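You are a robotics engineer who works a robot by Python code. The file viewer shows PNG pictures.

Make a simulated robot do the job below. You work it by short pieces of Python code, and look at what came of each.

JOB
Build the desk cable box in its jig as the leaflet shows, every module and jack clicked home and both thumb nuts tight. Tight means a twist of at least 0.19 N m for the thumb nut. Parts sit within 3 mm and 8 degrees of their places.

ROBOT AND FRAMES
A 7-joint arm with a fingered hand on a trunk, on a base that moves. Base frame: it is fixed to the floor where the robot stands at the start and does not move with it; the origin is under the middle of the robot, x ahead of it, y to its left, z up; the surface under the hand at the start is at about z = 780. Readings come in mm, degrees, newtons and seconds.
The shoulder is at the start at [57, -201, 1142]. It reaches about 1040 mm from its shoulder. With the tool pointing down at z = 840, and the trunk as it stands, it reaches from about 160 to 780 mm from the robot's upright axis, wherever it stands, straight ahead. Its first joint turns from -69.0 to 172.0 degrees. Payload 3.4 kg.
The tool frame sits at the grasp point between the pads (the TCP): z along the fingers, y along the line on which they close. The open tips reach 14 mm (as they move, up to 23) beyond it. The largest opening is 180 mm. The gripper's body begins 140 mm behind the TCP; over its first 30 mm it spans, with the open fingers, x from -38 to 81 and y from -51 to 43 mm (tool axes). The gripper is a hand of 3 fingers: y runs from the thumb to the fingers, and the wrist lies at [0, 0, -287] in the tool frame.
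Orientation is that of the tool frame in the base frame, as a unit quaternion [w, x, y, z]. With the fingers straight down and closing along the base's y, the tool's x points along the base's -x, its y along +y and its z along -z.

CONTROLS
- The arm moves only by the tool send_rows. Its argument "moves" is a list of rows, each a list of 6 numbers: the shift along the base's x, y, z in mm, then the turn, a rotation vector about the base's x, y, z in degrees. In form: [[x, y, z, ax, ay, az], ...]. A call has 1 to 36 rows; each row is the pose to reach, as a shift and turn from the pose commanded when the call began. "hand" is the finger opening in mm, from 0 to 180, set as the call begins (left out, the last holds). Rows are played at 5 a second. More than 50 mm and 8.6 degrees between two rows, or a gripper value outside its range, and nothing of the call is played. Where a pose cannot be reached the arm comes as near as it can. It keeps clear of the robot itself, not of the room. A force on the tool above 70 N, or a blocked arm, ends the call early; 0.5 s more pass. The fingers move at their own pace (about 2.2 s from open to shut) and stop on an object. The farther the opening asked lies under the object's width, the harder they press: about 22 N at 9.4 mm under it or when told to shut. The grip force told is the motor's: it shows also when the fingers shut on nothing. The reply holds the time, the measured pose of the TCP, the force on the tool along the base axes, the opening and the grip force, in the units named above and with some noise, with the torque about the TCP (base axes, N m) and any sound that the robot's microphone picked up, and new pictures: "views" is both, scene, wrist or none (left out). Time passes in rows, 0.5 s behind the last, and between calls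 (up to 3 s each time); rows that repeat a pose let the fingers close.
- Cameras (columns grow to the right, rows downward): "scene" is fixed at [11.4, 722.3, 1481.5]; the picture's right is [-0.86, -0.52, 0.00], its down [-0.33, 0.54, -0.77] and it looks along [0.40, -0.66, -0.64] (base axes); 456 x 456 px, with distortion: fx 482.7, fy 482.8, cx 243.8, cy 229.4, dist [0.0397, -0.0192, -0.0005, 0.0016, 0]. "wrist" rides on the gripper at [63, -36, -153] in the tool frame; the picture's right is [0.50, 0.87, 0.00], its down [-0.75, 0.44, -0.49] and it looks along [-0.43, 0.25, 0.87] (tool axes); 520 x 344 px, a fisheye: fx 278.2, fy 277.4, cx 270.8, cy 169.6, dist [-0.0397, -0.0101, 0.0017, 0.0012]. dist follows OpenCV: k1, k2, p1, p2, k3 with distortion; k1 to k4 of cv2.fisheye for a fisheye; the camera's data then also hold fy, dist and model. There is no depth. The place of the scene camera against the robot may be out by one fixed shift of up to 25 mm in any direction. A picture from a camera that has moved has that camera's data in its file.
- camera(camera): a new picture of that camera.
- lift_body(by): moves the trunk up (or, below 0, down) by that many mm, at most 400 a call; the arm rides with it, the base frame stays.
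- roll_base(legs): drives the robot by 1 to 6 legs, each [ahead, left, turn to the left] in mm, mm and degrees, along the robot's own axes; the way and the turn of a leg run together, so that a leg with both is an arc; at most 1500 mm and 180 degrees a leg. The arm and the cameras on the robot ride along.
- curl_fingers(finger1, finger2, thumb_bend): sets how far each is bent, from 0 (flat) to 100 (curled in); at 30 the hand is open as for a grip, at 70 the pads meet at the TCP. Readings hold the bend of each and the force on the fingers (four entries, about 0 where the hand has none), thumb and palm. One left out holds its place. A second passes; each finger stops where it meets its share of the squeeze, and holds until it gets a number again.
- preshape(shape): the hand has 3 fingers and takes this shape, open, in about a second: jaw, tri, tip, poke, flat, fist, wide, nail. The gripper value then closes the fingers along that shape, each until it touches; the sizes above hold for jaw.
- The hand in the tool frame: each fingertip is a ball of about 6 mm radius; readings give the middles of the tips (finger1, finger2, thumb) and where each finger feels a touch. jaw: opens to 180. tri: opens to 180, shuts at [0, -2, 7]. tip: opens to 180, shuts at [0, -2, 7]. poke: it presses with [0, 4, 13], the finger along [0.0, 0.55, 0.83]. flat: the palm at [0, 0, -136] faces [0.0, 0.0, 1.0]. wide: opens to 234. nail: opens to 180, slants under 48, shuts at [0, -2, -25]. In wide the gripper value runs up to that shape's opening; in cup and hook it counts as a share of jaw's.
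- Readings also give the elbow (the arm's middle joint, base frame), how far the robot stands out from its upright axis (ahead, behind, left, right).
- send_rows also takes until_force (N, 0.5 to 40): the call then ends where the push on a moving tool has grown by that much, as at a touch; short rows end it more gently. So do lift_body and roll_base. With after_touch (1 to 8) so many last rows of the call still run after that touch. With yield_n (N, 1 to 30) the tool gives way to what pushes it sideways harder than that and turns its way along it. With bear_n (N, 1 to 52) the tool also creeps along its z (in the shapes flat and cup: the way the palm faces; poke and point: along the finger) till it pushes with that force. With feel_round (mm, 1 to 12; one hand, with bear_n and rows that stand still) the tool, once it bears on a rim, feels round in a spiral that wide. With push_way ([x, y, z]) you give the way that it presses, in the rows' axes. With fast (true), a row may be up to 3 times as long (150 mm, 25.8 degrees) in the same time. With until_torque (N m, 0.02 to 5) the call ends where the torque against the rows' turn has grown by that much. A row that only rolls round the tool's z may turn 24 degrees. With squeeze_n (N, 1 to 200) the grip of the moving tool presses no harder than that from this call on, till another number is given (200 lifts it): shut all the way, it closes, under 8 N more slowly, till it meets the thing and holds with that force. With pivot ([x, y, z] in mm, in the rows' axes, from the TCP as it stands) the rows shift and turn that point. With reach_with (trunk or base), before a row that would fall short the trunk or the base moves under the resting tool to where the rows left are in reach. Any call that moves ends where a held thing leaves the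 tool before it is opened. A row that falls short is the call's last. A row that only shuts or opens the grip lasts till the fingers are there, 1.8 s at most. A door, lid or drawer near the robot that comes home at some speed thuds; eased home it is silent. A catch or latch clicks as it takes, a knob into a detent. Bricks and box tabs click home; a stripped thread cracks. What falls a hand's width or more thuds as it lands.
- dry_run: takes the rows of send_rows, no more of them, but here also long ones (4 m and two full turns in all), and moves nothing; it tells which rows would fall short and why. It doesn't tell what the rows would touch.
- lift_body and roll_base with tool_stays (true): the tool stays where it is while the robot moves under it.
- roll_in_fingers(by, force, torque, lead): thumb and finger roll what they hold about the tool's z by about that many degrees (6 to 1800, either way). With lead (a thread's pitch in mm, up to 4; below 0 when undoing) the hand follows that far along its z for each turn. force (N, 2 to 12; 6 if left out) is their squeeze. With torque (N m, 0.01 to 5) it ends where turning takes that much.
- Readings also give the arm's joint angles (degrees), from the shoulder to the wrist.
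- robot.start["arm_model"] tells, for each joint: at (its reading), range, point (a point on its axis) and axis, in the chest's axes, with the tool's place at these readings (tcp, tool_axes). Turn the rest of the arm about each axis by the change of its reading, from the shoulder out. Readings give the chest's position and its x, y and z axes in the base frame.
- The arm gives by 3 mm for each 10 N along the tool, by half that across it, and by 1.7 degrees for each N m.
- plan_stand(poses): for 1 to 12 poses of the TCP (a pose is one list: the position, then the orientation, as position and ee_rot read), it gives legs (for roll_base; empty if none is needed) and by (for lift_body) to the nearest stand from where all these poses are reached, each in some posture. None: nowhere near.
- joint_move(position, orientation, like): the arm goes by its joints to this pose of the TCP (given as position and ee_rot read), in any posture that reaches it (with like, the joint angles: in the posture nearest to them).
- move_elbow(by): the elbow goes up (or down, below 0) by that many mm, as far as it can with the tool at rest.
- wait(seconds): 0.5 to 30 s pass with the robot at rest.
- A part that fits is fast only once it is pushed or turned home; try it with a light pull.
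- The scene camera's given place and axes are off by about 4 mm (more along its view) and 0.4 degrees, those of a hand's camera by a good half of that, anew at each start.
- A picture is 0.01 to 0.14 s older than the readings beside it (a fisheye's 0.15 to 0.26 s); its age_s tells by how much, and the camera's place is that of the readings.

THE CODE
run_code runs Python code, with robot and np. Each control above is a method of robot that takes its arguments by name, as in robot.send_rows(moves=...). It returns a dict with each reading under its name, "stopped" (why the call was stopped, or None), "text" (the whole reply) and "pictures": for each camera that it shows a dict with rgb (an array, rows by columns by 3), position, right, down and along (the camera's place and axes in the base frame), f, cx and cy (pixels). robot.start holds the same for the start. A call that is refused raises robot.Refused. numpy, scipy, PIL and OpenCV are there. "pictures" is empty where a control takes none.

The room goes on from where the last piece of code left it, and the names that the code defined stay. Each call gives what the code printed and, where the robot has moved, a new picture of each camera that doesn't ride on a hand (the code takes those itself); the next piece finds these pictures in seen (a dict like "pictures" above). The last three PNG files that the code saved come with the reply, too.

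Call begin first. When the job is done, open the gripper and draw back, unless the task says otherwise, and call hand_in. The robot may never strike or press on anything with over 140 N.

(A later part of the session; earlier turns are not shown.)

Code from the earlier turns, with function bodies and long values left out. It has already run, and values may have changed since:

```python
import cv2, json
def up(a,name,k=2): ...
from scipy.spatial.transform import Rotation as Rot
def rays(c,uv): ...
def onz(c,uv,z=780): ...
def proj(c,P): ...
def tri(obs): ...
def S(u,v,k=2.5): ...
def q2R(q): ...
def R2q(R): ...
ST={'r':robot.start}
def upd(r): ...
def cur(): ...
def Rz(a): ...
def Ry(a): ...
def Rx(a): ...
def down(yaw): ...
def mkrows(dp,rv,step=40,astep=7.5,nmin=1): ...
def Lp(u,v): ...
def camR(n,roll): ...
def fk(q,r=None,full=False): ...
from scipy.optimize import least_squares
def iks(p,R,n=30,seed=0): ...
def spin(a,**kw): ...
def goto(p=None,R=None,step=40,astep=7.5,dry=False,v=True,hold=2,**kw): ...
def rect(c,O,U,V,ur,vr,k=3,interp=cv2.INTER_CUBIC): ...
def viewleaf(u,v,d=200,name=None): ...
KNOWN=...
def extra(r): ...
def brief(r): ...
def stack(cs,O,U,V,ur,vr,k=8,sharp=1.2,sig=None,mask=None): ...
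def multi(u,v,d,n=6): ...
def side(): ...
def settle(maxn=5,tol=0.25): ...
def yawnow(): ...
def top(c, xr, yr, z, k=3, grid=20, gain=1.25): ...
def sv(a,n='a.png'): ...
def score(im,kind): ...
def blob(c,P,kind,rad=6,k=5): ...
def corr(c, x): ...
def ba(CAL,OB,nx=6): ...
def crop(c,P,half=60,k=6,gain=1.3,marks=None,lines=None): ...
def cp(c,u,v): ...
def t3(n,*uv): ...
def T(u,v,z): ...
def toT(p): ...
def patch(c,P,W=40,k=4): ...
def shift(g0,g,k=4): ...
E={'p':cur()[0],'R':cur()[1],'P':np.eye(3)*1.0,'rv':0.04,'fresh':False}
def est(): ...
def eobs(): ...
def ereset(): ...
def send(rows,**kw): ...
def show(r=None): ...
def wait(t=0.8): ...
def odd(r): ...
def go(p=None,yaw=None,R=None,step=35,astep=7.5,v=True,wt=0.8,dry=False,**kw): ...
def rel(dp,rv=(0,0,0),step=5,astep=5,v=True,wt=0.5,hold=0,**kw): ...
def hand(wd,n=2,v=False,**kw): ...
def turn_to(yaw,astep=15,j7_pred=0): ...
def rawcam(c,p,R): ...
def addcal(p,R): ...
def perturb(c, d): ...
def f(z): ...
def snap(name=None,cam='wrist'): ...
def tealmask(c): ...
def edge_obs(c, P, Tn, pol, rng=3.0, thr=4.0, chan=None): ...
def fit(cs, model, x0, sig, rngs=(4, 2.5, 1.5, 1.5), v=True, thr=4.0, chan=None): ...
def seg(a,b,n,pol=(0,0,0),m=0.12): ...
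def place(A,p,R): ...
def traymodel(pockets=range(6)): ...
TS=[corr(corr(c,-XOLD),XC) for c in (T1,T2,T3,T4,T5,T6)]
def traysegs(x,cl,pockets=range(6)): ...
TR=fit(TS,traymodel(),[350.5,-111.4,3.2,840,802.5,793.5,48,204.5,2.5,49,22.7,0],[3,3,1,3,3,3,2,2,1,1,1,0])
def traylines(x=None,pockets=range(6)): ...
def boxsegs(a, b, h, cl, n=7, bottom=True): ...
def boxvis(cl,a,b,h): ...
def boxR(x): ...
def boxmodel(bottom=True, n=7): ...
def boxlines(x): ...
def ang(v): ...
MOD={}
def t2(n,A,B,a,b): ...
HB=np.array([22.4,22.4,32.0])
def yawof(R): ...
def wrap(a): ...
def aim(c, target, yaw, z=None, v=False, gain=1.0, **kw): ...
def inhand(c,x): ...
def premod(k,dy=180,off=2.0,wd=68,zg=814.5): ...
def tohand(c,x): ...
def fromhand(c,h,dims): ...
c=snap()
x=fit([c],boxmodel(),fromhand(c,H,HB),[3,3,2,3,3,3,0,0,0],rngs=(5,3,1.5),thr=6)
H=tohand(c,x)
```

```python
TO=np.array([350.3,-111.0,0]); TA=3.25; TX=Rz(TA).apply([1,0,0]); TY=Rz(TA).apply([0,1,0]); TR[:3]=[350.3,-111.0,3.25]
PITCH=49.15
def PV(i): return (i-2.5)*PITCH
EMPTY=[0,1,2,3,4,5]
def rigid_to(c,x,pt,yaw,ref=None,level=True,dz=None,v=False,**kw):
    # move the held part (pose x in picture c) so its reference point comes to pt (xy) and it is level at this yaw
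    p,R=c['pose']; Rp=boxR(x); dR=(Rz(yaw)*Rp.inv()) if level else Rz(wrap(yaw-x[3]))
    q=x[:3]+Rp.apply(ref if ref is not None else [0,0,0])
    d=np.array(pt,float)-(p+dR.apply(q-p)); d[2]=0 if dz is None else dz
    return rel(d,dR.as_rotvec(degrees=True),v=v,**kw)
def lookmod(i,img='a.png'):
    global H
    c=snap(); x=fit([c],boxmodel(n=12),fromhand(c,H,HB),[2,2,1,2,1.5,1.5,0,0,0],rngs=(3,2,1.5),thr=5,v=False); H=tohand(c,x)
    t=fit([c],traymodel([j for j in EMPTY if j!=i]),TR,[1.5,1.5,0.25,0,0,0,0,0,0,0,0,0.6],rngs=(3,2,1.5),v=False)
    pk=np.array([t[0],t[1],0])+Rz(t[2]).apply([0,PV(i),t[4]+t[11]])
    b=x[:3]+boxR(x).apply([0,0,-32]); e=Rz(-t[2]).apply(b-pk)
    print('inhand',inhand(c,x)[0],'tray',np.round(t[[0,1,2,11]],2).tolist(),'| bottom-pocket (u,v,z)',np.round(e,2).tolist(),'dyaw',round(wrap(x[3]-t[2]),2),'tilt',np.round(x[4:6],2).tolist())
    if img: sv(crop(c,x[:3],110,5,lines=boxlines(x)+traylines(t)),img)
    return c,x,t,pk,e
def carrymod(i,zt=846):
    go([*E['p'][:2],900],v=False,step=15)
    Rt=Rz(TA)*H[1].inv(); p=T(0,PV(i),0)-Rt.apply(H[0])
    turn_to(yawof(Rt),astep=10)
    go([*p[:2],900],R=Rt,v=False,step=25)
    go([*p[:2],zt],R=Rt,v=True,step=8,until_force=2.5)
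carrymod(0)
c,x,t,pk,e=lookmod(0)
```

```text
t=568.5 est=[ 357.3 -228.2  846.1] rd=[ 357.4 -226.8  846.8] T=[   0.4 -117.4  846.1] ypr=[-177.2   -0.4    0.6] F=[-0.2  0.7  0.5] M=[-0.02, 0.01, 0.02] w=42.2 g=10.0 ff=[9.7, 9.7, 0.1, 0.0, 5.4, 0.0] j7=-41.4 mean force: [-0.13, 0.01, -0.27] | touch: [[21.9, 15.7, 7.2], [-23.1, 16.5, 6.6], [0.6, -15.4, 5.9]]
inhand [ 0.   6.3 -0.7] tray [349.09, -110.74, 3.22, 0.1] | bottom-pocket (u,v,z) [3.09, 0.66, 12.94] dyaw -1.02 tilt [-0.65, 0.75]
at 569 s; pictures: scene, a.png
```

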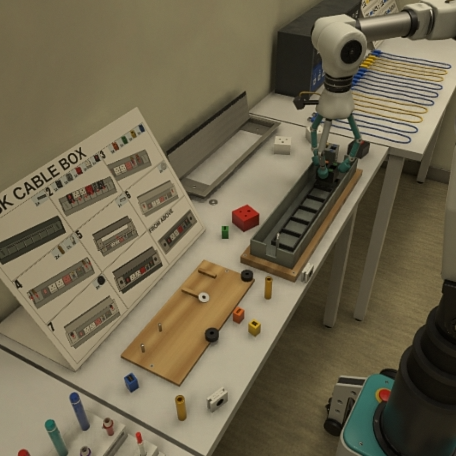

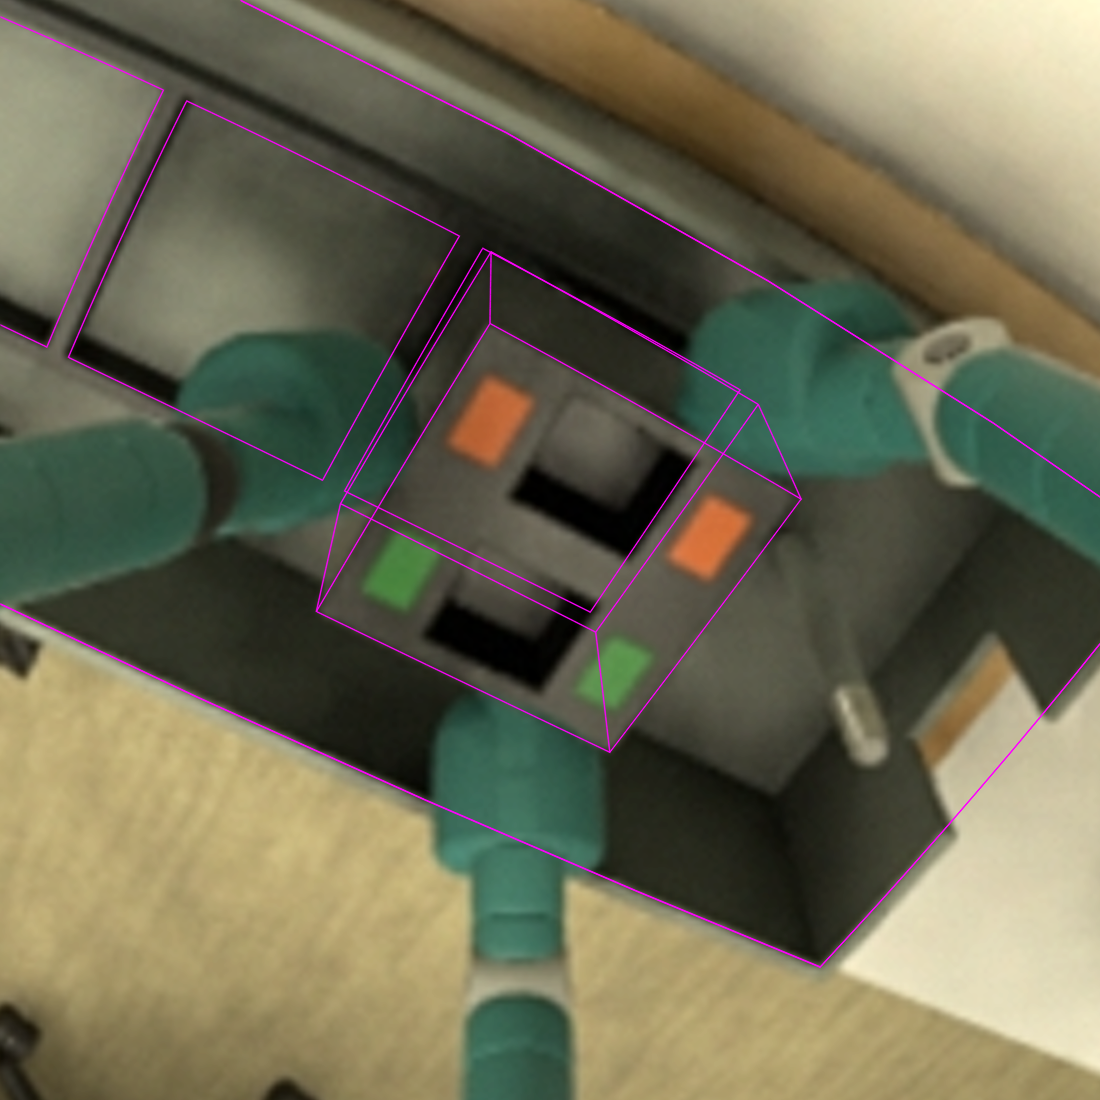

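```python
MARK={'black':[((11.5,15.75),'orange'),((11.5,-15.75),'orange'),((-11.5,15.75),'green'),((-11.5,-15.75),'green')],
      'gray':[((11.5,15.75),'yellow'),((11.5,-15.75),'yellow'),((-11.5,15.75),'blue'),((-11.5,-15.75),'blue')],'sw':[]}
for k in ('w1','w2','red'): MARK[k]=[((9.5,0),'dark'),((-7,9.5),'dark'),((-7,-9.5),'dark')]
def blob(c,P,kind,rad=5,k=5,W=None):
    P=np.array(P,float); uv=proj(c,P)[0]
    if not(8<uv[0]<512 and 8<uv[1]<336): return None
    W=W or rad+5
    im=rect(c,P,[1,0,0],[0,-1,0],(-W,W+1e-3),(-W-1e-3,W),k)
    sc=cv2.GaussianBlur(score(im,kind),(0,0),k*0.4)
    yy,xx=np.mgrid[:sc.shape[0],:sc.shape[1]]; X_=xx/k-W;Y_=yy/k-W
    i=np.argmax(np.where(np.hypot(X_,Y_)<rad,sc,-1e9)); pk=sc.flat[i]; bg=np.median(sc)
    if pk-bg<12: return None
    th=(pk+bg)/2
    n,lab=cv2.connectedComponents((sc>th).astype(np.uint8)); mm=lab==lab.flat[i]
    if mm.sum()/k/k>90 or mm[0].any() or mm[-1].any() or mm[:,0].any() or mm[:,-1].any(): return None
    wt=np.minimum(sc-th,(pk-th)*0.6)*mm
    return proj(c,P+np.array([(wt*X_).sum()/wt.sum(),(wt*Y_).sum()/wt.sum(),0]))[0]
def fitmod(c,k,x0,sig=(2,2,1.5,2,1,1),v=False,bottom=True):
    x=np.array(x0,float); x0=x.copy(); sig=np.array(sig,float); model=boxmodel(bottom,12); bo=[]
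    for it,rg in enumerate((0,2.5,1.5,1.5) if MARK[k] else (5,3,2,1.5)):
        ref=x.copy()
        if it<2:
            bo=[(np.r_[m,0],blob(c,x[:3]+boxR(x).apply(np.r_[m,0]),kd,rad=4)) for m,kd in MARK[k]]; bo=[b for b in bo if b[1] is not None]
        ob=edge_obs(c,*model(x,c,ref),rng=rg,thr=5) if rg else None
        def f(z):
            y=ref.copy();y[:6]=z; out=[0.2*(z-x0[:6])/sig]
            if bo: out.append(2*(proj(c,y[:3]+boxR(y).apply([b[0] for b in bo]))-[b[1] for b in bo]).ravel())
            if ob: out.append(0.7*np.sum((proj(c,model(y,c,ref)[0])-ob[0])*ob[1],1)[ob[2]])
            return np.concatenate(out)
        o=least_squares(f,x[:6],loss='cauchy' if rg else 'linear',f_scale=max(0.3,rg/6)); x[:6]=o.x
    e=o.fun[6+2*len(bo):]/0.7
    if v or len(bo)<len(MARK[k]) or (np.abs(e)<0.6).sum()<20: print('marks',len(bo),np.round(np.abs(o.fun[6:6+2*len(bo)]).max()/2,2) if bo else '', 'edges',len(e),(np.abs(e)<0.6).sum())
    return x
def lookmod(k,i,img='a.png'):
    global H
    c=snap(); x=fitmod(c,k,fromhand(c,H,HB),v=True); H=tohand(c,x)
    t=fit([c],traymodel([j for j in EMPTY if j!=i]),TR,[1.5,1.5,0.25,0,0,0,0,0,0,0,0,0.6],rngs=(3,2,1.5),v=False)
    pk=np.array([t[0],t[1],0])+Rz(t[2]).apply([0,PV(i),t[4]+t[11]])
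    b=x[:3]+boxR(x).apply([0,0,-32]); e=Rz(-t[2]).apply(b-pk)
    print('inhand',inhand(c,x)[0],'tray',np.round(t[[0,1,2,11]],2).tolist(),'| bottom-pocket (u,v,z)',np.round(e,2).tolist(),'dyaw',round(wrap(x[3]-t[2]),2),'tilt',np.round(x[4:6],2).tolist())
    if img: sv(crop(c,x[:3],110,5,lines=boxlines(x)+traylines(t)),img)
    return c,x,t,pk,e
TR[9]=PITCH
c,x,t,pk,e=lookmod('black',0)
rigid_to(c,x,pk,t[2],ref=[0,0,-32],dz=4-e[2],until_force=2.5,step=2)
c,x,t,pk,e=lookmod('black',0)
```

```text
marks 4 0.32 edges 44 36
inhand [ 0.1  6.3 -0.7] tray [349.11, -110.71, 3.22, 0.14] | bottom-pocket (u,v,z) [3.17, 0.6, 12.9] dyaw -0.46 tilt [-0.65, 0.6]
marks 4 0.14 edges 44 40
inhand [ 0.1  6.3 -0.5] tray [348.74, -110.22, 3.15, -0.63] | bottom-pocket (u,v,z) [0.12, -1.34, 2.85] dyaw 0.07 tilt [0.31, -0.12]
at 570 s; pictures: scene, a.png
```

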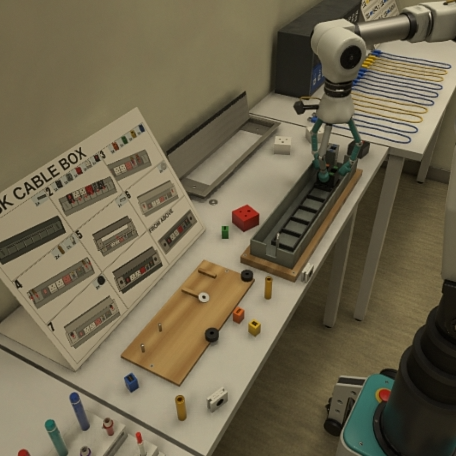

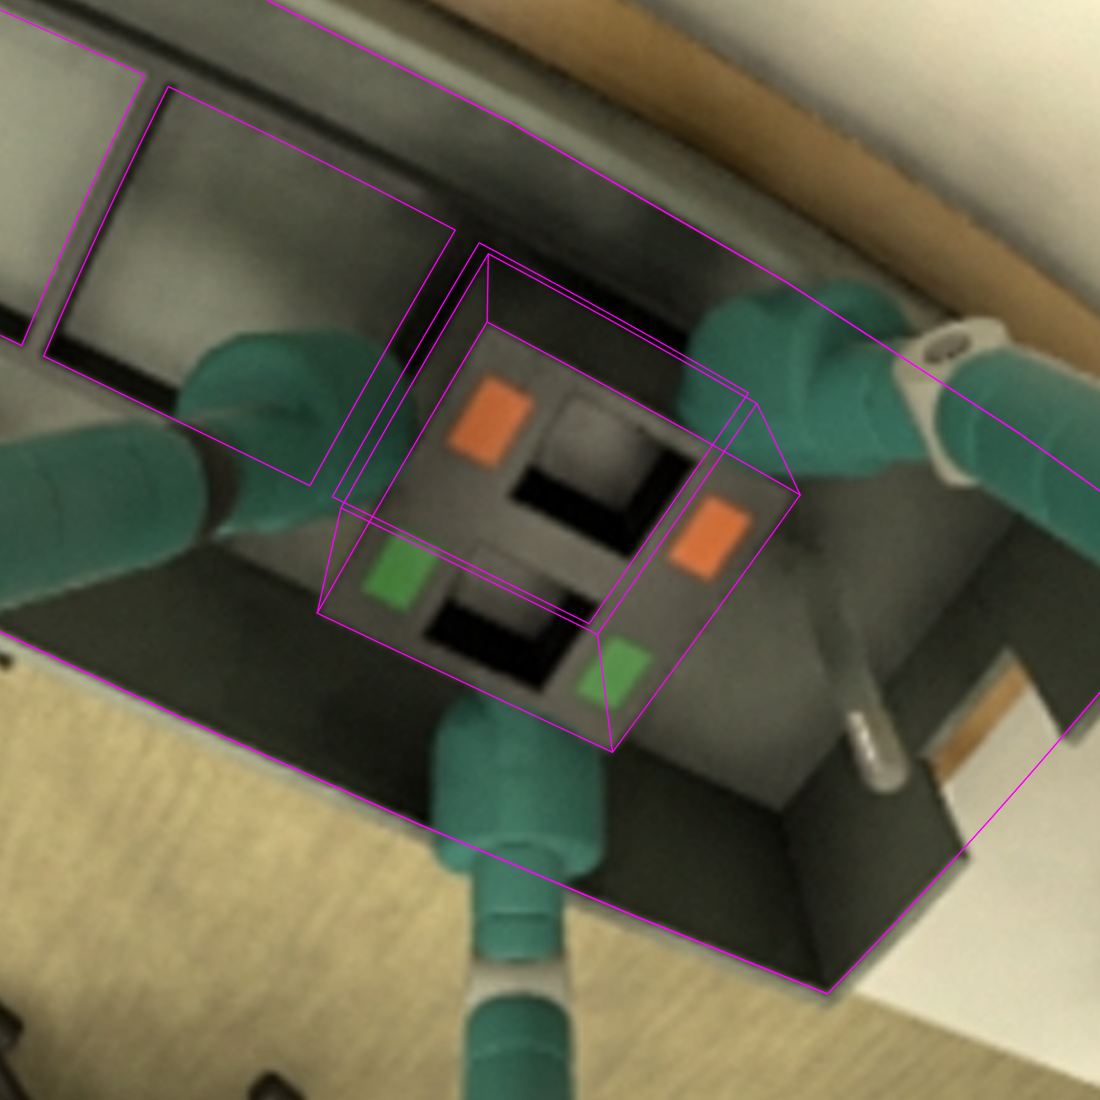

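```python
rigid_to(c,x,pk,t[2],ref=[0,0,-32],level=False,dz=-1,until_force=2.5,step=1)
c,x,t,pk,e=lookmod('black',0)
rel([0,0,-10],step=1,until_force=2.5)
c,x,t,pk,e=lookmod('black',0)
```

```text
marks 4 0.17 edges 44 35
inhand [ 0.   6.3 -0.4] tray [349.81, -109.63, 3.1, 0.62] | bottom-pocket (u,v,z) [-3.21, -0.52, 2.27] dyaw 0.18 tilt [0.3, -0.02]
!! t=573.3 est=[ 354.4 -227.4  833.4] rd=[ 354.7 -227.5  833.4] T=[  -2.5 -116.4  833.4] ypr=[-176.8   -1.     1.1] F=[-0.1  2.2 -1.4] M=[0.02, -0.06, 0.02] w=41.3 g=10.6 ff=[10.5, 9.6, 0.1, 0.0, 4.8, 0.1] j7=-41.3 touch: [[22.6, 15.1, 6.6], [-21.7, 16.0, 6.2], [0.8, -17.3, 7.4]] | stopped in row 6: FORCE
t=573.9 est=[ 354.4 -227.4  833.6] rd=[ 354.5 -227.8  833.6] T=[  -2.5 -116.5  833.6] ypr=[-176.8   -1.     1.1] F=[ 0.8  0.6 -0.2] M=[0.06, 0.01, 0.02] w=41.3 g=9.4 ff=[10.2, 9.9, 0.0, 0.0, 4.5, 0.1] j7=-41.2 mean force: [0.7, 0.8, -0.04] | touch: [[23.1, 14.7, 7.2], [-22.0, 16.6, 7.1], [-0.1, -17.3, 7.5]]
marks 4 0.18 edges 44 36
inhand [ 0.2  6.1 -0.1] tray [350.03, -110.38, 3.22, -0.59] | bottom-pocket (u,v,z) [-0.1, -0.16, -1.16] dyaw -0.13 tilt [-0.48, -0.42]
at 574 s; pictures: scene, a.png
```

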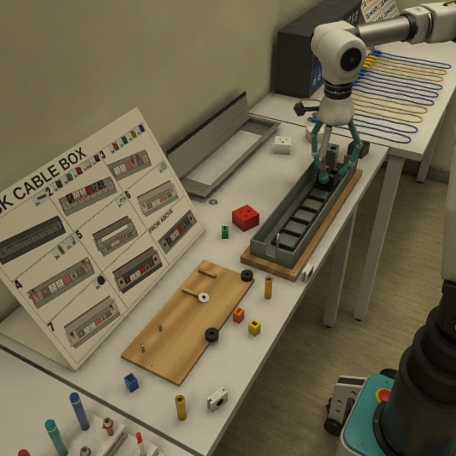

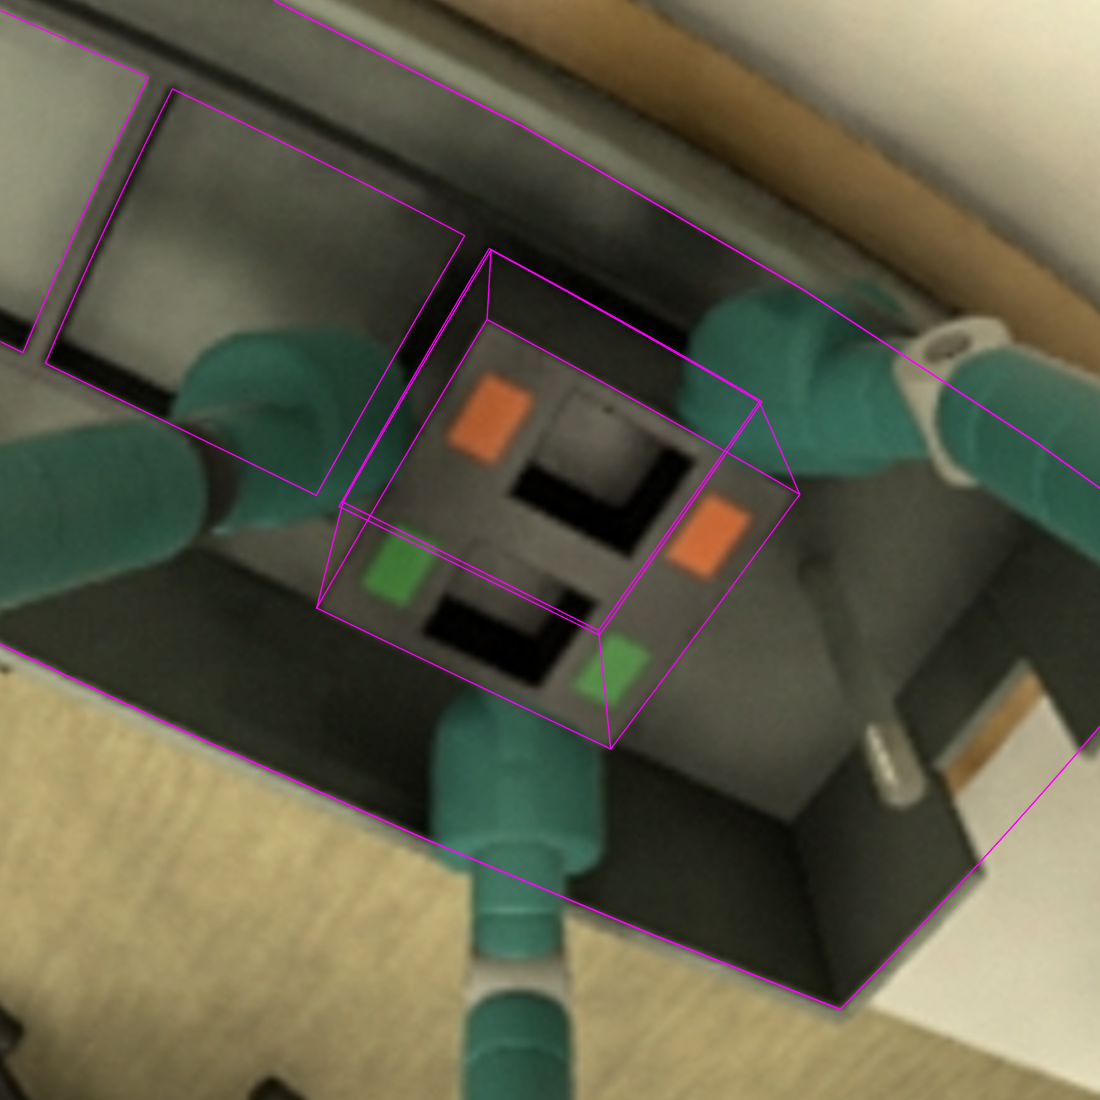

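```python
rel([0,0,-7],step=1,until_force=5,wt=1)
c,x,t,pk,e=lookmod('black',0)
```

```text
!! t=575.6 est=[ 354.4 -227.4  829.3] rd=[ 355.1 -227.   829.3] T=[  -2.5 -116.5  829.3] ypr=[-176.8   -1.     1.1] F=[ 2.   1.2 -1.3] M=[0.08, -0.07, 0.0] w=42.4 g=9.9 ff=[10.8, 9.5, 0.0, 0.0, 5.0, 0.0] j7=-41.3 touch: [[23.1, 15.5, 7.5], [-22.4, 15.4, 6.5], [0.7, -17.0, 6.2]] | stopped in row 6: FORCE
t=576.6 est=[ 354.5 -227.4  829.4] rd=[ 355.1 -227.   829.4] T=[  -2.4 -116.4  829.4] ypr=[-176.8   -1.     1.1] F=[ 1.   1.7 -0.8] M=[0.06, -0.03, 0.0] w=42.4 g=10.2 ff=[10.8, 9.8, 0.0, 0.0, 5.0, 0.1] j7=-41.3 mean force: [1.69, 1.18, -0.58] | touch: [[23.1, 14.9, 7.8], [-21.7, 16.5, 7.4], [0.2, -16.9, 6.1]]
marks 4 0.29 edges 41 35
inhand [0.2 6.3 0.2] tray [350.3, -110.73, 3.29, 0.59] | bottom-pocket (u,v,z) [-1.23, 1.83, -6.13] dyaw 0.2 tilt [-0.17, 0.78]
at 577 s; pictures: scene, a.png
```

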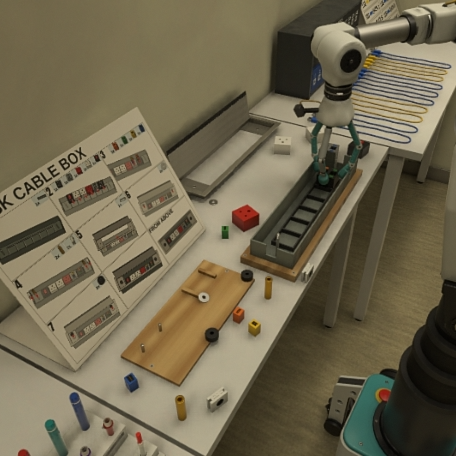

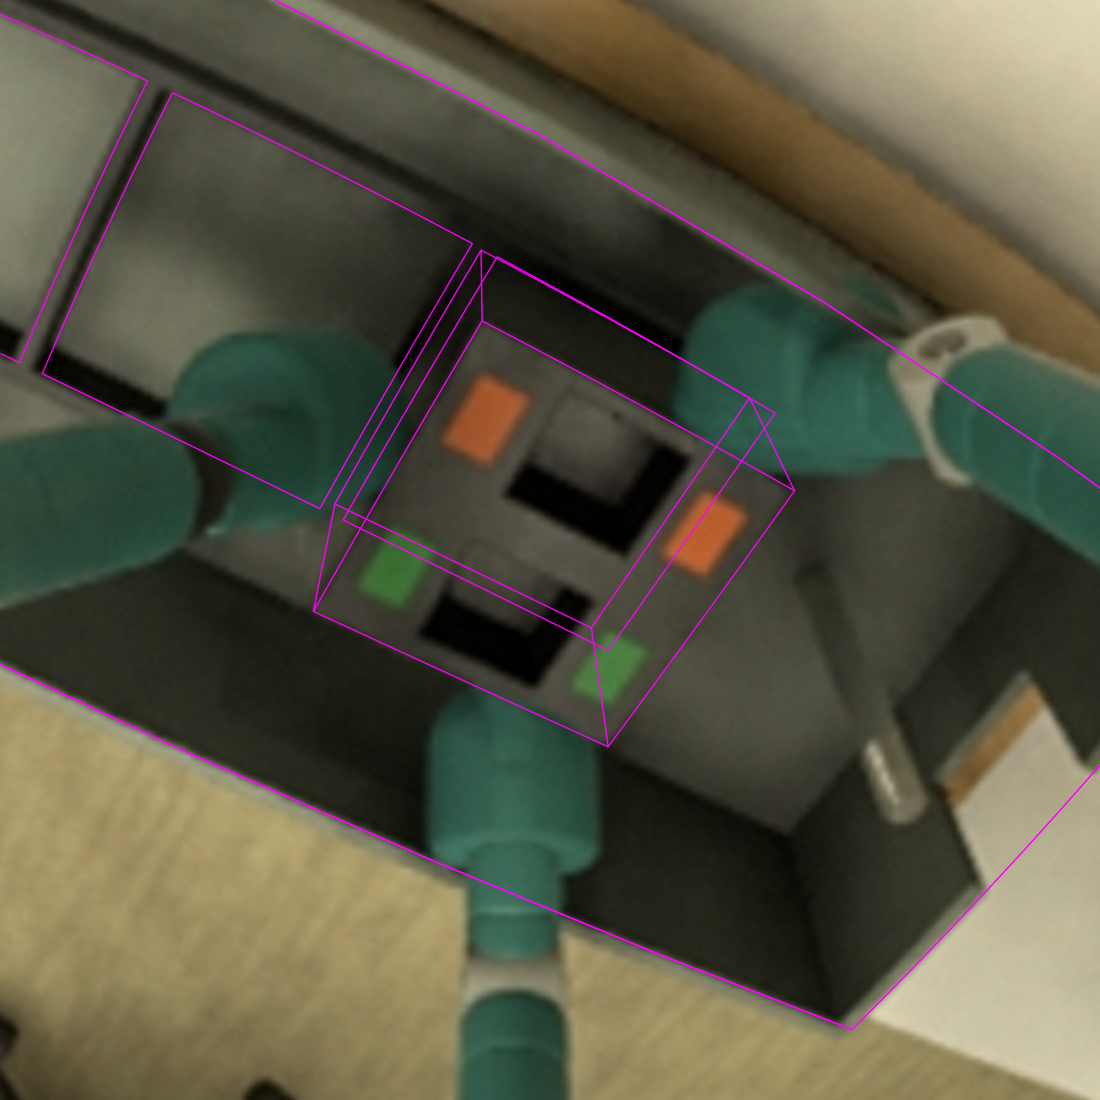

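```python
def locate(c,model=None,x=None,sig=(1,1,0.7,0.25,0.25,0.2),rngs=(4,2.5,1.5,1.5),v=False):
    model=model or traymodel(EMPTY); x=TR if x is None else x
    A=model(x,c,x); d=np.zeros(6); sig=np.array(sig)
    for rg in rngs:
        ob=edge_obs(perturb(c,d),*A,rng=rg)
        f=lambda z: np.r_[np.sum((proj(perturb(c,z),A[0])-ob[0])*ob[1],1)[ob[2]],0.4*z/sig]
        o=least_squares(f,d,loss='cauchy',f_scale=max(0.3,rg/4)); d=o.x
    e=o.fun[:-6]
    if v: print('locate',np.round(d,2).tolist(),len(e),(np.abs(e)<0.6).sum(),np.round(np.median(np.abs(e)),2))
    c2=perturb(c,d); Rr=Rot.from_rotvec(np.radians(d[3:])); o_=c['position']+170*c['along']; p,R=c['pose']
    c2['pose']=(o_+Rr.apply(p-o_)+d[:3],Rr*R); return c2
c2=locate(c,traymodel([1,2,3,4,5]),v=True); x=fitmod(c2,'black',fromhand(c2,H,HB)); print(toT(x[:3]+boxR(x).apply([0,0,-32]))-[0,PV(0),0],x[3:6])
hand(55,n=3,v=True); rel([0,0,30],step=5,until_force=5)
EMPTY=[1,2,3,4,5]
def seatcheck(k,i,img='a.png',z=828):
    c=locate(snap(),v=True); x=fitmod(c,k,np.r_[T(0,PV(i),z),TA,0,0,HB],sig=(1,1,4,1,2,2),bottom=False,v=True)
    print('top (u,v,z)',np.round(toT(x[:3])-[0,PV(i),0],2).tolist(),'ypr',np.round(x[3:6],2).tolist())
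    if img: sv(crop(c,x[:3],100,5,lines=boxlines(x)[:1]+traylines(pockets=EMPTY)),img)
    return c,x
c,x=seatcheck('black',0)
```

```text
locate [-0.89, -1.93, -1.49, 0.7, -0.48, -0.43] 129 122 0.11
[ -1.8   0.7 796.9] [ 3.  -0.7  1.5]
t=578.7 est=[ 354.5 -227.4  829.4] rd=[ 355.3 -227.5  832.1] T=[  -2.4 -116.4  829.4] ypr=[-176.8   -1.     1.1] F=[0.7 2.2 4.4] M=[-0.12, -0.01, 0.06] w=54.6 g=0.1 ff=[6.6, 7.1, 0.0, 0.0, 0.0, 0.0] j7=-41.2 mean force: [0.54, 1.65, 2.16] | touch: [[44.6, 24.8, -5.8], [-44.2, 24.4, -4.7], -]
t=581.0 est=[ 354.6 -227.4  860. ] rd=[ 356.  -227.5  860.6] T=[  -2.3 -116.5  860. ] ypr=[-176.8   -0.9    1.1] F=[-0.2 -1.  -1.1] M=[0.02, 0.0, 0.01] w=53.8 g=0.0 ff=[0.0, 0.1, 0.0, 0.0, 0.0, 0.1] j7=-41.2 mean force: [-0.26, 0.35, -0.13]
locate [1.51, -0.18, -0.13, 0.31, 0.02, -0.21] 127 127 0.07
marks 4 0.53 edges 41 37
top (u,v,z) [-0.98, -0.94, 829.73] ypr [3.45, 0.52, 0.8]
at 581 s; pictures: scene, a.png
```

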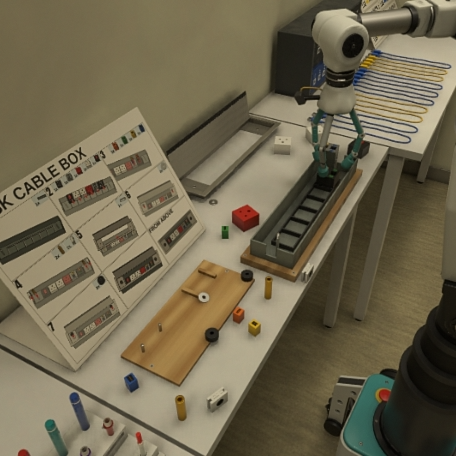

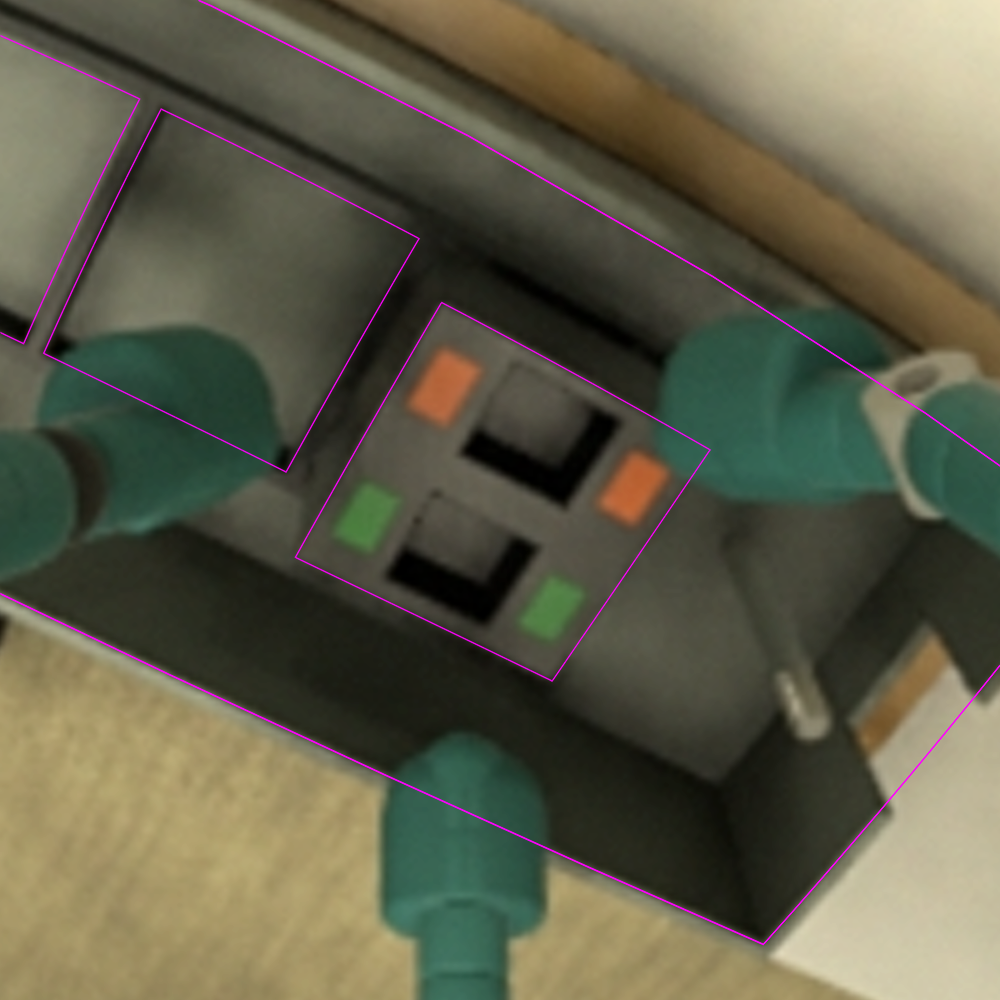

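```python
go([*T(0,PV(0),0)[:2],860],183.2,v=False); hand(0,n=3,squeeze_n=10)
r=rel([0,0,-28],step=2,until_force=3,wt=0.5)
for i in range(8):
    r=rel([0,0,-1.5],step=1.5,wt=0.5,v=False); rr=ST['r']; print(round(E['p'][2],1),rr['position'][2],rr.get('mean force'),rr['fingertips'][2])
    if odd(r) or odd(rr) or rr['force'][2]>28: break
```

```text
!! t=587.6 est=[ 357.2 -233.7  843.8] rd=[ 357.5 -234.1  843.8] T=[  -0.  -122.9  843.8] ypr=[-176.8   -0.     0. ] F=[0.  0.6 0.5] M=[0.02, -0.01, 0.0] w=0.0 g=10.2 ff=[0.0, 0.0, 0.1, 0.0, 0.1, 0.0] j7=-43.6 stopped in row 11: FORCE
t=588.1 est=[ 357.2 -233.7  843.7] rd=[ 357.5 -233.7  843.7] T=[  -0.  -122.9  843.7] ypr=[-176.8   -0.     0. ] F=[-0.6  0.2  0.3] M=[-0.01, -0.02, -0.02] w=0.0 g=10.1 ff=[0.1, 0.1, 0.0, 0.0, 0.0, 0.1] j7=-43.5 mean force: [-0.48, -0.38, 0.15]
842.4 842.7 [0.87, 0.03, 0.49] [0.0, -2.4, 7.4]
840.9 842.6 [-0.15, -0.82, 3.14] [-0.7, -1.3, 6.9]
839.4 841.4 [-0.49, -0.63, 4.86] [0.2, -2.1, 7.5]
837.9 841.4 [-0.05, -0.87, 7.24] [0.2, -2.1, 7.5]
836.4 839.7 [-0.52, -0.94, 11.53] [0.2, -2.1, 7.5]
834.9 839.6 [-0.99, -0.28, 13.8] [0.2, -2.1, 7.5]
833.4 835.7 [-0.75, -0.52, 12.58] [0.2, -2.1, 7.5]
831.9 835.6 [-1.2, -0.87, 11.04] [0.2, -2.1, 7.5]
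at 596 s; pictures: scene
```

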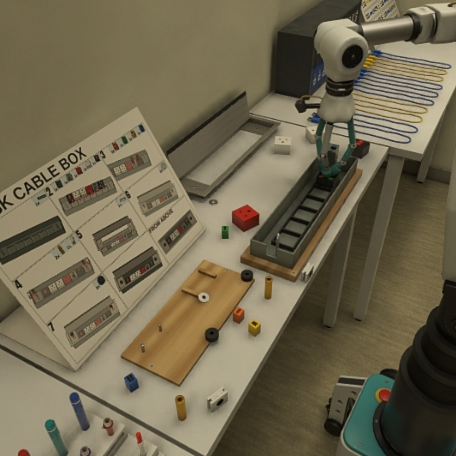

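```python
for i in range(8):
    r=rel([0,0,-1.5],step=1.5,wt=0.5,v=False); rr=ST['r']; print(round(E['p'][2],1),rr['position'][2],rr.get('mean force'),rr['fingertips'][2],extra(r)[:150])
    if odd(r) or odd(rr) or rr['force'][2]>28: break
print(rr['text'])
```

```text
830.4 835.1 [-1.98, -2.11, 13.01] [0.2, -2.1, 7.5] joints allow a turn about the tool's z of: [210.0, -120.0]
828.9 835.0 [-1.4, -2.44, 15.7] [0.2, -2.1, 7.5] joints allow a turn about the tool's z of: [210.0, -120.0]
827.4 834.8 [-0.43, -0.77, 19.34] [0.0, -2.0, 5.8] touch: [-, [-2.4, 1.7, 10.3], -] | joints allow a turn about the tool's z of: [210.0, -120.0]
825.9 834.8 [-1.41, -2.52, 22.5] [0.0, -2.0, 5.8] touch: [-, [-3.2, 2.1, 10.0], -] | joints allow a turn about the tool's z of: [210.0, -120.0]
824.4 832.8 [-2.24, -1.97, 25.75] [0.0, -2.0, 5.8] touch: [-, [-2.9, 3.8, 9.8], -] | joints allow a turn about the tool's z of: [210.0, -120.0]
822.9 832.8 [-1.03, -1.69, 27.54] [-0.4, -1.8, 5.9] touch: [-, [-2.9, 3.1, 9.5], -] | joints allow a turn about the tool's z of: [210.0, -120.0]
821.4 832.6 [-0.67, -2.22, 31.42] [-0.4, -1.8, 5.9] touch: [-, [-2.8, 2.8, 10.2], -] | joints allow a turn about the tool's z of: [210.0, -120.0]
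time_s: 602.4
position: [357.1, -232.4, 832.6]
ee_rot: [0.0, 1.0, 0.028, 0.002]
force: [-1.2, -1.6, 31.3]
mean force: [-0.67, -2.22, 31.42]
torque: [-0.01, 0.09, 0.01]
gripper_width: 0.0
grasp_force: 10.6
shape: jaw
bend: [70.0, 70.0, 71.0]
finger forces: [0.0, 27.3, 0.0, 0.0, 31.4, 0.1]
fingertips: [[4.9, 4.6, 6.8], [-3.9, 5.0, 6.1], [-0.4, -1.8, 5.9]]
touch: [-, [-3.4, 3.3, 10.1], [-1.3, -0.4, 10.4]]
joint angles: [101.1, 75.5, -95.9, 125.0, -91.0, 87.5, -43.6]
elbow: [152.1, -519.3, 1137.6]
trunk travel left (down, up): [-243.0, 300.0]
robot x, y, heading: [-36.8, 43.6, 0.2]
stands out: [491.0, 280.0, 262.0, 643.0]
chest position: [4.1, 40.6, 1136.4]
chest axes: [[0.9912, 0.0023, -0.1321], [-0.0019, 1.0, 0.0035], [0.1322, -0.0033, 0.9912]]
at 602 s; pictures: scene
```

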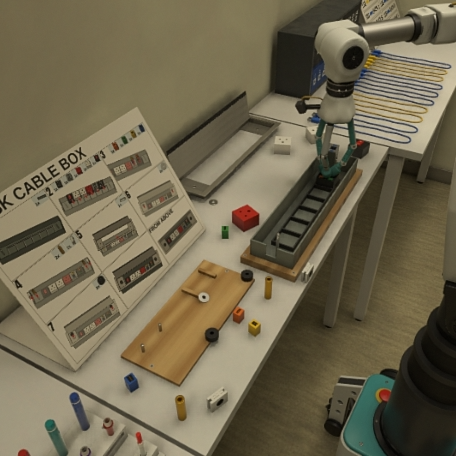

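```python
LOG=[]
_upd=upd
def upd(r):
    if 'position' in r: ST['r']=r
    LOG.append(r['text'])
    for l in r['text'].split('\n'):
        if not l.startswith(KNOWN+('joints allow','mean force','touch','stopped in','out of reach')): print('>>>',r.get('time_s'),l)
    return r
rel([0,0,45],step=5); hand(70); wait()
c,x=seatcheck('black',0,z=824)
```

```text
t=605.1 est=[ 357.2 -233.8  865.9] rd=[ 356.  -235.5  864.8] T=[  -0.1 -123.   865.9] ypr=[-176.8   -0.     0. ] F=[ 0.6 -0.9  0.5] M=[-0.01, 0.0, -0.01] w=0.0 g=10.0 ff=[0.0, 0.0, 0.1, 0.0, 0.0, 0.0] j7=-43.7 mean force: [0.28, -0.06, 0.03]
locate [-0.05, -2.44, -3.77, 1.18, -0.53, -0.53] 138 124 0.13
marks 4 0.53 edges 30 28
top (u,v,z) [-2.73, -0.09, 818.39] ypr [2.82, 1.2, 2.02]
at 607 s; pictures: scene, a.png
```

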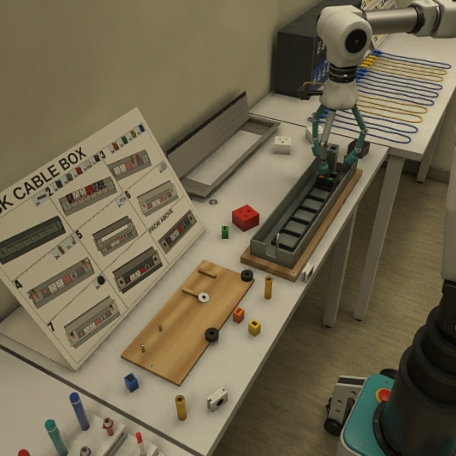

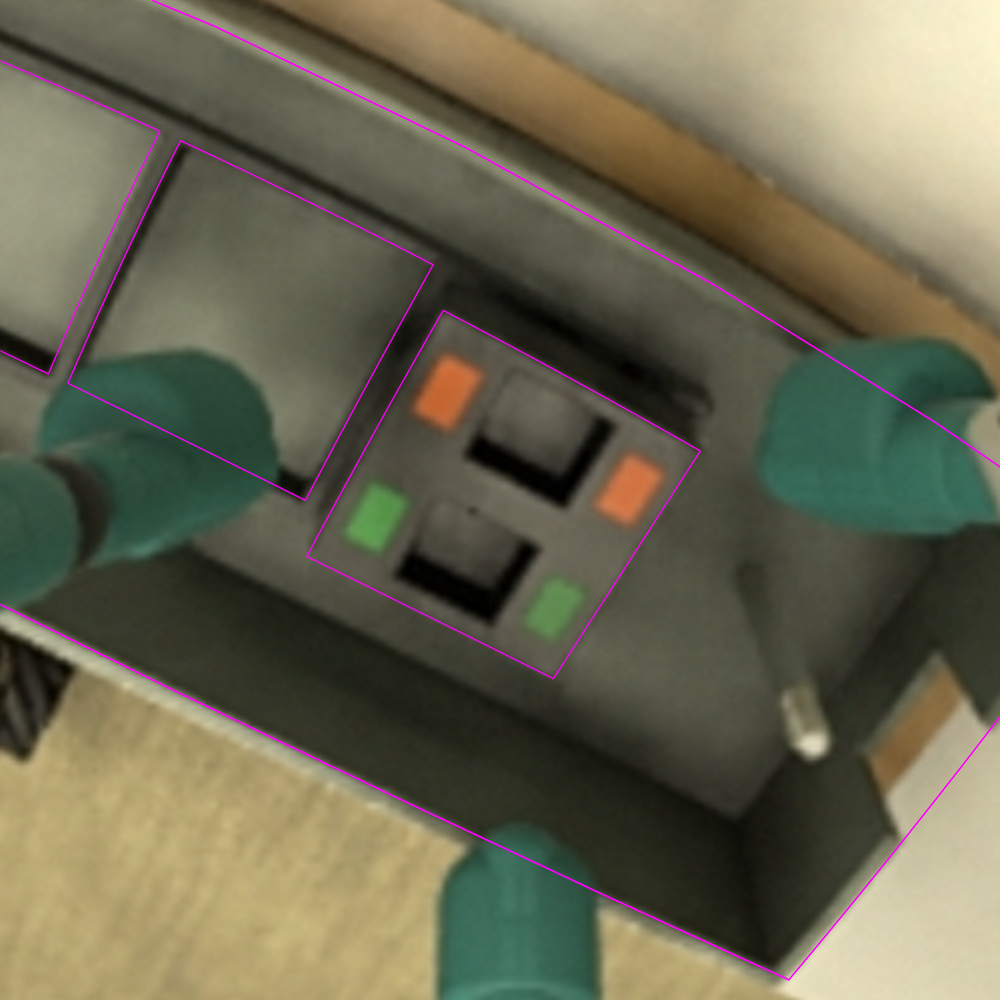

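```python
V=[]
go([*T(0,-100,0)[:2],890],183.2,v=False); hand(140)
for (u,v_,yw) in ((0,-100,183),(40,-140,150),(-40,-100,150),(0,-80,240),(0,-140,60),(0,0,60),(0,60,150),(40,60,183),(0,100,240),(-30,0,183)):
    turn_to(yw); go(T(u,v_,885),yw,v=False,wt=1.5); V.append(snap())
for m,kd in MARK['black']:
    P=T(m[0],PV(0)+m[1],823); obs=[(c,blob(c,P,kd,rad=5)) for c in V[:6]]; obs=[o_ for o_ in obs if o_[1] is not None]
    p,r_=tri(obs); print(toT(p)-[m[0],PV(0)+m[1],0],r_)
go([*T(0,PV(3),0)[:2],880],183.2,v=False); hand(8)
go([*T(0,PV(3),0)[:2],820],183.2,v=False,until_force=3,step=10)
rel([0,0,-22],step=1,until_force=2.5); rel([0,0,-1]); print(snap()['pose'][0])
rel([0,0,70],step=15)
```

```text
[ -1.6   0.7 822.6] [1.  0.2 0.8 0.7 0.1]
[ -1.5   0.5 822.5] [1.  0.1 0.7 0.8 0.2]
[ -1.7   0.6 822.5] [0.9 0.1 0.6 0.7 0.2]
[ -1.6   0.5 822.5] [0.9 0.1 0.5 0.7 0.2]
!! t=669.7 est=[349.  -86.5 804.1] rd=[349.1 -86.4 804.1] T=[  0.1  24.5 804.1] ypr=[-176.8    0.    -0. ] F=[-0.5  0.1  0.1] M=[0.02, -0.01, -0.06] w=8.9 g=0.0 ff=[0.9, 0.6, 0.0, 0.0, 0.0, 0.0] j7=-17.9 touch: [[43.8, 21.1, -34.3], [-7.8, 6.4, 14.5], -] | stopped in row 18: FORCE
t=670.2 est=[349.  -86.5 804.3] rd=[349.2 -86.4 804.3] T=[  0.1  24.5 804.3] ypr=[-176.8    0.    -0. ] F=[-0.9 -0.2  1. ] M=[0.01, -0.02, 0.0] w=8.2 g=0.1 ff=[1.1, 0.1, 0.1, 0.1, 0.0, 0.1] j7=-17.9 mean force: [-0.97, 0.15, 0.98] | touch: [[8.1, 5.1, 15.1], -, -]
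t=671.2 est=[349.  -86.5 803.6] rd=[349.  -86.5 804. ] T=[  0.1  24.5 803.6] ypr=[-176.8    0.    -0. ] F=[-2.1  0.1  3.2] M=[-0.06, -0.02, 0.0] w=8.8 g=0.0 ff=[1.4, 1.8, 0.0, 0.1, 0.0, 0.1] j7=-17.9 mean force: [-1.52, 0.34, 2.45] | touch: [[43.8, 22.5, -33.7], [-7.9, 5.3, 15.2], -]
[349.4 -87.1 804.4]
t=673.2 est=[349.  -86.5 873.4] rd=[348.9 -85.7 872.8] T=[  0.1  24.6 873.4] ypr=[-176.8    0.    -0. ] F=[0.8 0.  1.2] M=[-0.02, -0.02, 0.01] w=8.4 g=0.0 ff=[0.0, 0.0, 0.1, 0.0, 0.1, 0.0] j7=-17.4 mean force: [-0.09, -0.07, 0.31]
at 673 s; pictures: scene
```

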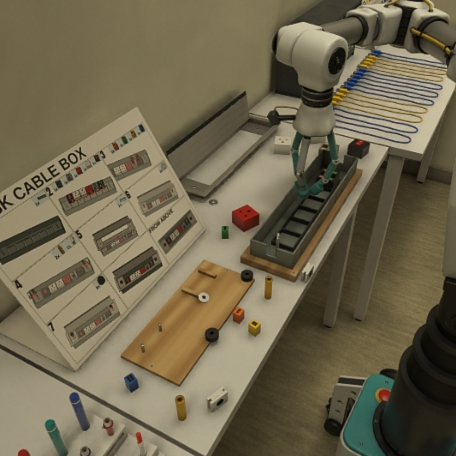

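```python
def traysegs(x,cl,pockets=range(6)):
    _,_,_,zr,zb,zf,W,L,wl,pt,h,dz=x; S_=[]
    for i in pockets:
        v=(i-2.5)*pt
        for a,b,nrm in (((-h,v-h),(-h,v+h),(1,0)),((h,v-h),(h,v+h),(-1,0)),((-h,v-h),(h,v-h),(0,1)),((-h,v+h),(h,v+h),(0,-1))):
            mid=np.array([0,(i-2.5)*49])-22.7*np.array(nrm); d=cl[:2]-mid
            if d@nrm>0.22*(cl[2]-800) and np.linalg.norm(d)<170:
                S_.append(seg((*a,zb),(*b,zb),6,(0,0,1))); S_.append(seg((*a,zf),(*b,zf),6,(0,0,-1)))
    for sg in (-1,1):
        if sg*cl[0]<20:
            S_.append(seg((sg*W,-L,zr),(sg*W,L,zr),40,(sg,0,0),0.02))
        if abs(cl[1]-sg*204)<190 and sg*cl[1]<180:
            for s2 in (-1,1):
                S_.append(seg((s2*13,sg*L,zr),(s2*W,sg*L,zr),5,(0,sg,0)))
    A=np.vstack(S_); A[:,2]+=dz; return A
def jointfit(cs,models,x0,sig,rngs=(3,2,1.5),psig=(0.4,0.5,0.35,0.16,0.18,0.08)):
    x=np.array(x0,float); sig=np.array(sig,float); fr=sig>0; Dd=np.zeros((len(cs),6)); psig=np.array(psig)
    for rg in rngs:
        ref=x.copy(); obs=[edge_obs(perturb(c,d),*m(x,c,ref),rng=rg) for c,d,m in zip(cs,Dd,models)]
        def f(z):
            y=ref.copy(); y[fr]=z[:fr.sum()]; D_=z[fr.sum():].reshape(-1,6)
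            e=np.concatenate([np.sum((proj(perturb(c,d),m(y,c,ref)[0])-o_[0])*o_[1],1)[o_[2]] for c,d,m,o_ in zip(cs,D_,models,obs)])
            e=np.sign(e)*np.sqrt(np.log1p((e/0.4)**2))
            return np.r_[e,(D_/psig).ravel(),(y[fr]-np.array(x0)[fr])/sig[fr]]
        o=least_squares(f,np.r_[x[fr],Dd.ravel()],max_nfev=12); x[fr]=o.x[:fr.sum()]; Dd=o.x[fr.sum():].reshape(-1,6)
    n=sum(o_[2].sum() for o_ in obs); print(np.round(x,2).tolist(),n,np.round(np.median(np.abs(o.fun[:n]))*0.4,2),np.round(Dd.std(0),2).tolist())
    return x,Dd
TR2,DV=jointfit(V,[traymodel(EMPTY)]*len(V),[349.8,-111,3.25,839,802,791,45.7,202.1,0,49.1,23.2,0],[3,3,1,3,3,3,2,2,0,1,1,0])
TR3,DT=jointfit(TS,[traymodel()]*len(TS),[349.8,-111,3.25,839,802,791,45.7,202.1,0,49.1,23.2,0],[3,3,1,3,3,3,2,2,0,1,1,0])
c=perturb(V[7],DV[7]); sv(crop(c,T(0,50,800),70,8,lines=traylines(TR2),gain=1.8),'a.png')
c=perturb(V[5],DV[5]); sv(crop(c,T(0,20,800),70,8,gain=1.8),'b.png')
```

```text
[349.03, -110.82, 3.16, 839.44, 802.08, 791.41, 45.28, 202.85, 0.0, 49.15, 23.14, 0.0] 963 0.1 [0.63, 0.37, 0.33, 0.06, 0.16, 0.04]
[350.2, -111.04, 3.24, 840.21, 802.89, 792.2, 45.1, 202.08, 0.0, 49.06, 23.02, 0.0] 471 0.14 [0.26, 0.34, 0.14, 0.09, 0.07, 0.04]
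at 673 s; pictures: a.png, b.png
```

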